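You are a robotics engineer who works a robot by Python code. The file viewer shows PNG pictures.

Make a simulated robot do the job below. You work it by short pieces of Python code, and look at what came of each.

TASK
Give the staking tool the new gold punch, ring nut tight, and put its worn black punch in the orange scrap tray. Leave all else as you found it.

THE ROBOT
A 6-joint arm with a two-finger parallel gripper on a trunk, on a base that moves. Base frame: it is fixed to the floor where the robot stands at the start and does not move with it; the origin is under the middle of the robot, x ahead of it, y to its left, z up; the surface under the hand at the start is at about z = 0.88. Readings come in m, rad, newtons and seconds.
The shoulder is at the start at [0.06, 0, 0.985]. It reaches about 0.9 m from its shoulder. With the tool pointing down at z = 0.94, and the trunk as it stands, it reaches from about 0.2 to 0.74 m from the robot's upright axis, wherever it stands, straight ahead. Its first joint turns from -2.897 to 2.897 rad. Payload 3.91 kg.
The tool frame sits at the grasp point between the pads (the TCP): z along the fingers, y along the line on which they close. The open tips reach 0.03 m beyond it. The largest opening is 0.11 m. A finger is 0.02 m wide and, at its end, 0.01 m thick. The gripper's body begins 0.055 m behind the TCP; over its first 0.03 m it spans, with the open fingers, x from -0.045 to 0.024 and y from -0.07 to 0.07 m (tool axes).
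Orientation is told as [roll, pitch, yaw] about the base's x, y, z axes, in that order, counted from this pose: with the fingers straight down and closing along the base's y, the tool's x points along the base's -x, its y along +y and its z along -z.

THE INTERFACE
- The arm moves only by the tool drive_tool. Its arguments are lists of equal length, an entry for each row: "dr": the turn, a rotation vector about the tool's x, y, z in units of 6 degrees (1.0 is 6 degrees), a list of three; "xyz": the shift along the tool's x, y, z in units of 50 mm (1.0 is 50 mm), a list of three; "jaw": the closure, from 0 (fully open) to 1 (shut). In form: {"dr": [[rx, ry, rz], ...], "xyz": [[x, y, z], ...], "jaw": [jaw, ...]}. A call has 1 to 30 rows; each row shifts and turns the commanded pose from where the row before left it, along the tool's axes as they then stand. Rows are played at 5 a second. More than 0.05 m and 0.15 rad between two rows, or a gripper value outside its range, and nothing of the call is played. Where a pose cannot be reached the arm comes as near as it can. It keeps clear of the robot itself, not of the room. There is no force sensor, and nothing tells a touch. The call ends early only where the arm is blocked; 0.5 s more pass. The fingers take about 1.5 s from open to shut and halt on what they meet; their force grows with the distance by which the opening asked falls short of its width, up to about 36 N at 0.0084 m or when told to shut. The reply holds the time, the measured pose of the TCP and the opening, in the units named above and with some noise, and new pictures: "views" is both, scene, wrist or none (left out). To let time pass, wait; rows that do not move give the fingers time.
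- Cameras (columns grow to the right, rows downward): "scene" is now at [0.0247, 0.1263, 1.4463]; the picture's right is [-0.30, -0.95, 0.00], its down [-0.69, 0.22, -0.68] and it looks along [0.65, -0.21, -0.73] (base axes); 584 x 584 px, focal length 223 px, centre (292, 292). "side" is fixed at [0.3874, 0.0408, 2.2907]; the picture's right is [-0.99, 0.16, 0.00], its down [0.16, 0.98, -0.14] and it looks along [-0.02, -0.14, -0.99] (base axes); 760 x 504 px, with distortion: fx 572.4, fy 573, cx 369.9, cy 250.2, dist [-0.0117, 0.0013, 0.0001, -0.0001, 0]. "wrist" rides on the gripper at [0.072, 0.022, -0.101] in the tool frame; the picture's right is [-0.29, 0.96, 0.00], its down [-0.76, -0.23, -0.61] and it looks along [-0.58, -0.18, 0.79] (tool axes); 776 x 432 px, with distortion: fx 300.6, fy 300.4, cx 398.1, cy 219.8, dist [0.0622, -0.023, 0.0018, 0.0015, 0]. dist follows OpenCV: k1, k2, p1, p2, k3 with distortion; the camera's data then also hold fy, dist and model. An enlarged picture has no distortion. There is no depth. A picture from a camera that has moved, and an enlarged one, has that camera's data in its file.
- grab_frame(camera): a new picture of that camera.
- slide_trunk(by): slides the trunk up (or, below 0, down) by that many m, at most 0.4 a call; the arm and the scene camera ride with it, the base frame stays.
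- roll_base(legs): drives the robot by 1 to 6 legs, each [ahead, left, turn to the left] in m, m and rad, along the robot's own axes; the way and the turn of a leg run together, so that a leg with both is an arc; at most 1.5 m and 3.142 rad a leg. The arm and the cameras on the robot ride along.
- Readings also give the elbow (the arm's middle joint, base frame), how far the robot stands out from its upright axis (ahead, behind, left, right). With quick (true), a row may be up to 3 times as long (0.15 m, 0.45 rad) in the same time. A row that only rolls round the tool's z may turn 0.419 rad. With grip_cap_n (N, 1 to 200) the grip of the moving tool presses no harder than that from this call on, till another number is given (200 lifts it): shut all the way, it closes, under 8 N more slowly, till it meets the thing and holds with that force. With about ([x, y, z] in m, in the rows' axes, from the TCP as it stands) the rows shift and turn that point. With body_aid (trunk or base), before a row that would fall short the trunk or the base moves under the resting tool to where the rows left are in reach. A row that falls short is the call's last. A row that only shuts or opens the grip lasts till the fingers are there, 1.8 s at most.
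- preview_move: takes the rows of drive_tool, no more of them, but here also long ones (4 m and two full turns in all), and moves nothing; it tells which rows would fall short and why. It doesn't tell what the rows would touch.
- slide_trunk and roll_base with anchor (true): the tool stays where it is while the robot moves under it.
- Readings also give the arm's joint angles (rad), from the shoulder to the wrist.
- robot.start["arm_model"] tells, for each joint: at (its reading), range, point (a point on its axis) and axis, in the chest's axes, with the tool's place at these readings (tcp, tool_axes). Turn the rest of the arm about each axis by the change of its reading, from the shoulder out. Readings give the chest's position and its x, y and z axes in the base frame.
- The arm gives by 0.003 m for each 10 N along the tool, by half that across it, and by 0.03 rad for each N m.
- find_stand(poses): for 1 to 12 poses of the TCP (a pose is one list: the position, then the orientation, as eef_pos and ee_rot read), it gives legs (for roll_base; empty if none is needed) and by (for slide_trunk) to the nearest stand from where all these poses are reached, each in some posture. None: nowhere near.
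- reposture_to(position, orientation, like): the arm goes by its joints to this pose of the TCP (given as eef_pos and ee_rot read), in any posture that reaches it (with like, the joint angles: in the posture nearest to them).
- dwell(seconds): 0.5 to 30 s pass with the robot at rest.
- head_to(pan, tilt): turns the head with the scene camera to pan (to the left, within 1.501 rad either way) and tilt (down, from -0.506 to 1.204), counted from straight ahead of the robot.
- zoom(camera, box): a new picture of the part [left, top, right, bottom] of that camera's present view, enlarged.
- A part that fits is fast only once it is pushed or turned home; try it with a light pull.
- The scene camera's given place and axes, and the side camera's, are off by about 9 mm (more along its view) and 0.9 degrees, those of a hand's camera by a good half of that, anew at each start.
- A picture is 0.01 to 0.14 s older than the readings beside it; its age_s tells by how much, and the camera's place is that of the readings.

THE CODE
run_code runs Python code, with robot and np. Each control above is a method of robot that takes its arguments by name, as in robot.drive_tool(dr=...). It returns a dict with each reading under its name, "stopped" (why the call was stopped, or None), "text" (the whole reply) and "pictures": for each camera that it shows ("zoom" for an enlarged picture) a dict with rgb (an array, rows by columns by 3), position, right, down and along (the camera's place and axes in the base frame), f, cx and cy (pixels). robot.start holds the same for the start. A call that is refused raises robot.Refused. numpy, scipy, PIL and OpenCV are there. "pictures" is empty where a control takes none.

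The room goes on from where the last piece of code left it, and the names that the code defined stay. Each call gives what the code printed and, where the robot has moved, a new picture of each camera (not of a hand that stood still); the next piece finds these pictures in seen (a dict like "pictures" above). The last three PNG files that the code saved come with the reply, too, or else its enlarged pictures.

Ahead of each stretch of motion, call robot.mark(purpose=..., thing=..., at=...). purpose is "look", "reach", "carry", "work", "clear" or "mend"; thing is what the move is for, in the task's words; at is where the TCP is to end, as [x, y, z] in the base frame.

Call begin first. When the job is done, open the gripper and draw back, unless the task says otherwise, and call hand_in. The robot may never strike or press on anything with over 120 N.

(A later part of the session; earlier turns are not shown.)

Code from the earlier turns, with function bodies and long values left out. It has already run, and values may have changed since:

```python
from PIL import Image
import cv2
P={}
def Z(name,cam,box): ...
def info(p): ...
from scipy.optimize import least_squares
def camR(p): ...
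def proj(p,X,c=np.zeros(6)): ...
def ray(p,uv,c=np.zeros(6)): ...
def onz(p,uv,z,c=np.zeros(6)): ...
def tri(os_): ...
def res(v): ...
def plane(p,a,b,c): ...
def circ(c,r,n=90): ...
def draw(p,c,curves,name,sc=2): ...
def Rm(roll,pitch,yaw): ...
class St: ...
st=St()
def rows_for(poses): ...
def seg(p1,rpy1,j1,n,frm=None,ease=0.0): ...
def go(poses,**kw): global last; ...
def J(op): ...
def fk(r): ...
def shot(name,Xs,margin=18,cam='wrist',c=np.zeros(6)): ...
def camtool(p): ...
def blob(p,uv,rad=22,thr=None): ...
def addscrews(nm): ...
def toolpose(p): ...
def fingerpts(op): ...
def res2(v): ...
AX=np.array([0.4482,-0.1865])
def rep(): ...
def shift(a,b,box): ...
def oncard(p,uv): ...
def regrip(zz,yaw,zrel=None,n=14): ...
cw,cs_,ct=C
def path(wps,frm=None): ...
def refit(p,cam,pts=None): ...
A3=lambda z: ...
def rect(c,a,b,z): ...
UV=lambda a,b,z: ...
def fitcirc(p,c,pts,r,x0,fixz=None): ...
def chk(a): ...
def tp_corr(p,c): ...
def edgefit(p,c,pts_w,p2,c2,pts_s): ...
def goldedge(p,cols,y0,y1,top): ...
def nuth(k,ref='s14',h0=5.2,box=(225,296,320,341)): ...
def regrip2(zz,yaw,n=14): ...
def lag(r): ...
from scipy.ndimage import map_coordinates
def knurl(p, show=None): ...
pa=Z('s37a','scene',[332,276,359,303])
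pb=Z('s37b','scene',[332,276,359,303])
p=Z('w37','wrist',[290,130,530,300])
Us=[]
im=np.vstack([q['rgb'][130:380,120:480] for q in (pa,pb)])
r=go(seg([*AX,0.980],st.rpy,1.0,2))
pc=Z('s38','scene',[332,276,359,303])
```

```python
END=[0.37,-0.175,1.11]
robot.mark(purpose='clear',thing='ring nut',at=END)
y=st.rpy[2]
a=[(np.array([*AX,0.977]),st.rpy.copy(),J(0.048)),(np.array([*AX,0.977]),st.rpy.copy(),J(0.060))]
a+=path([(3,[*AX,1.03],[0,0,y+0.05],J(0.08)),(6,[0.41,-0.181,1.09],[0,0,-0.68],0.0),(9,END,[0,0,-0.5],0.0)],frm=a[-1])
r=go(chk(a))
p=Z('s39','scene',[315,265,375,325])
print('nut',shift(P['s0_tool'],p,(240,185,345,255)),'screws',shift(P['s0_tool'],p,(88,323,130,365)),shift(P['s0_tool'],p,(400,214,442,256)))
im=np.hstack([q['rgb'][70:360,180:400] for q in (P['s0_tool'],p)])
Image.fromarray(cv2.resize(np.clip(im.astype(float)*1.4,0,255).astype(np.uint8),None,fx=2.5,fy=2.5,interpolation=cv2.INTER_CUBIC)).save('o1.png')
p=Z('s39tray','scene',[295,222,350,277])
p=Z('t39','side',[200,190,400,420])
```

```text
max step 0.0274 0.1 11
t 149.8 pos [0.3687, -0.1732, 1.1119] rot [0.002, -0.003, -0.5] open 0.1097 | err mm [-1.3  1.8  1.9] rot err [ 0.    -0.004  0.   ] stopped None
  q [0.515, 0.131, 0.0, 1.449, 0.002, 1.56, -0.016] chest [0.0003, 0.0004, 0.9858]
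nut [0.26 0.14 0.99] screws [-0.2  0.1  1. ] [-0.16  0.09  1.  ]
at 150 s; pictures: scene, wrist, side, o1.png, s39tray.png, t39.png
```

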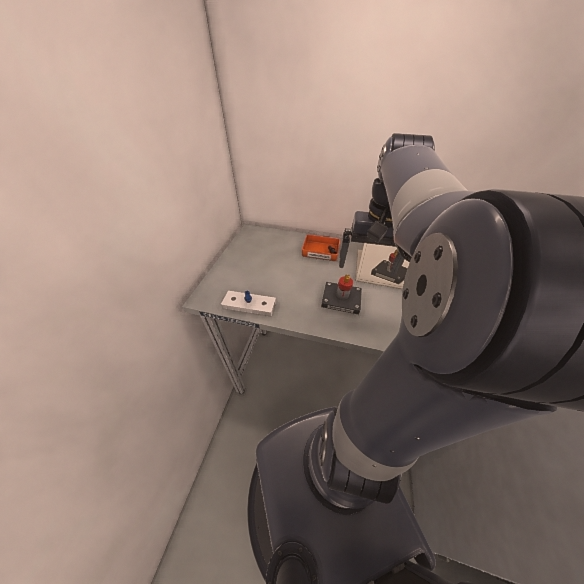

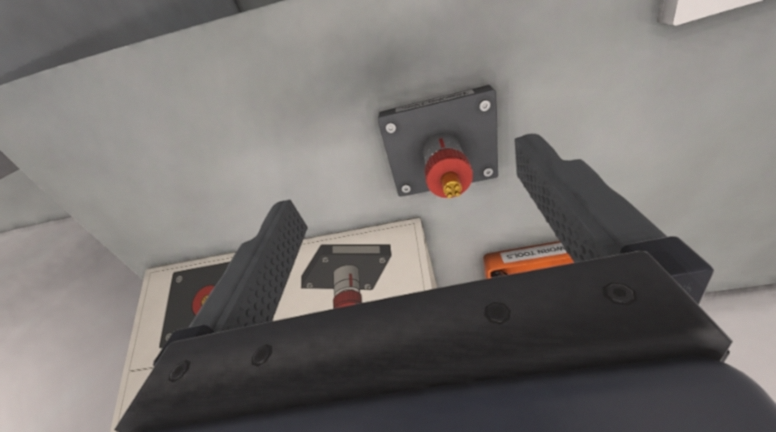

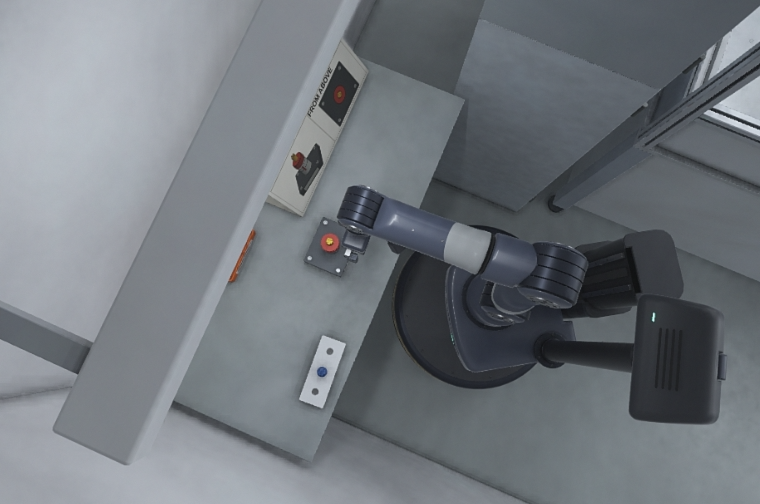

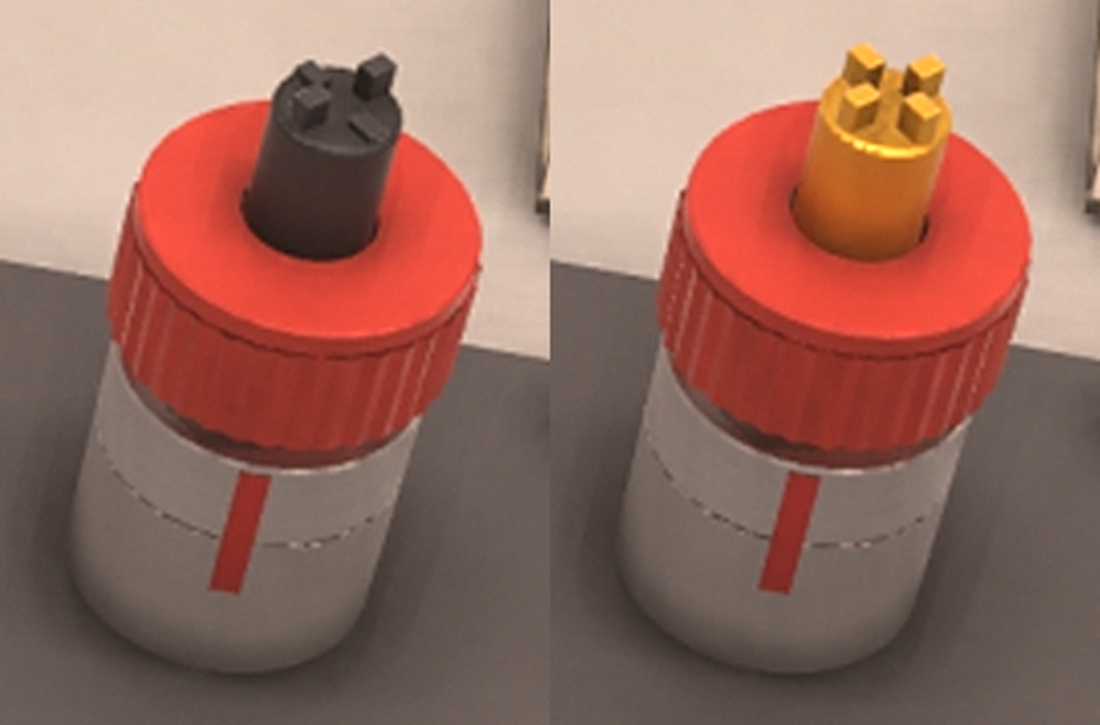

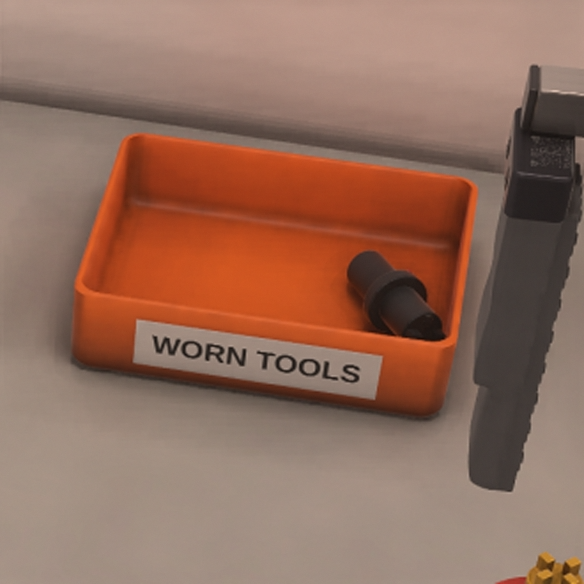

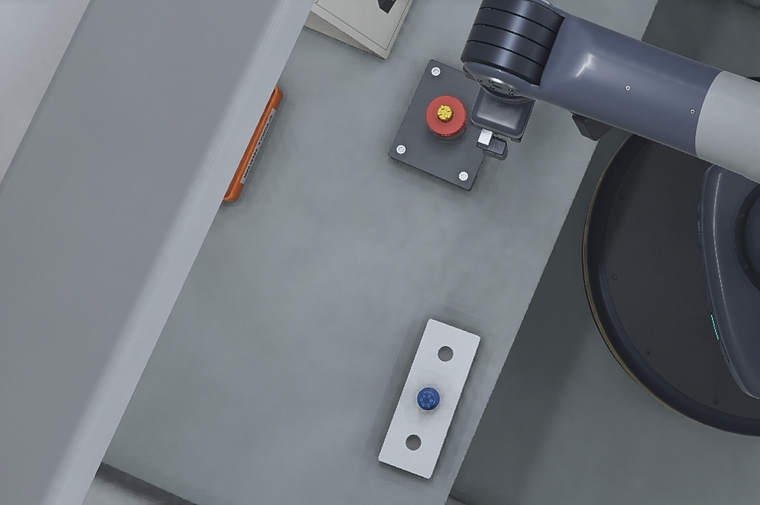

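Request:
hand_in()

```text
Handed in.
```

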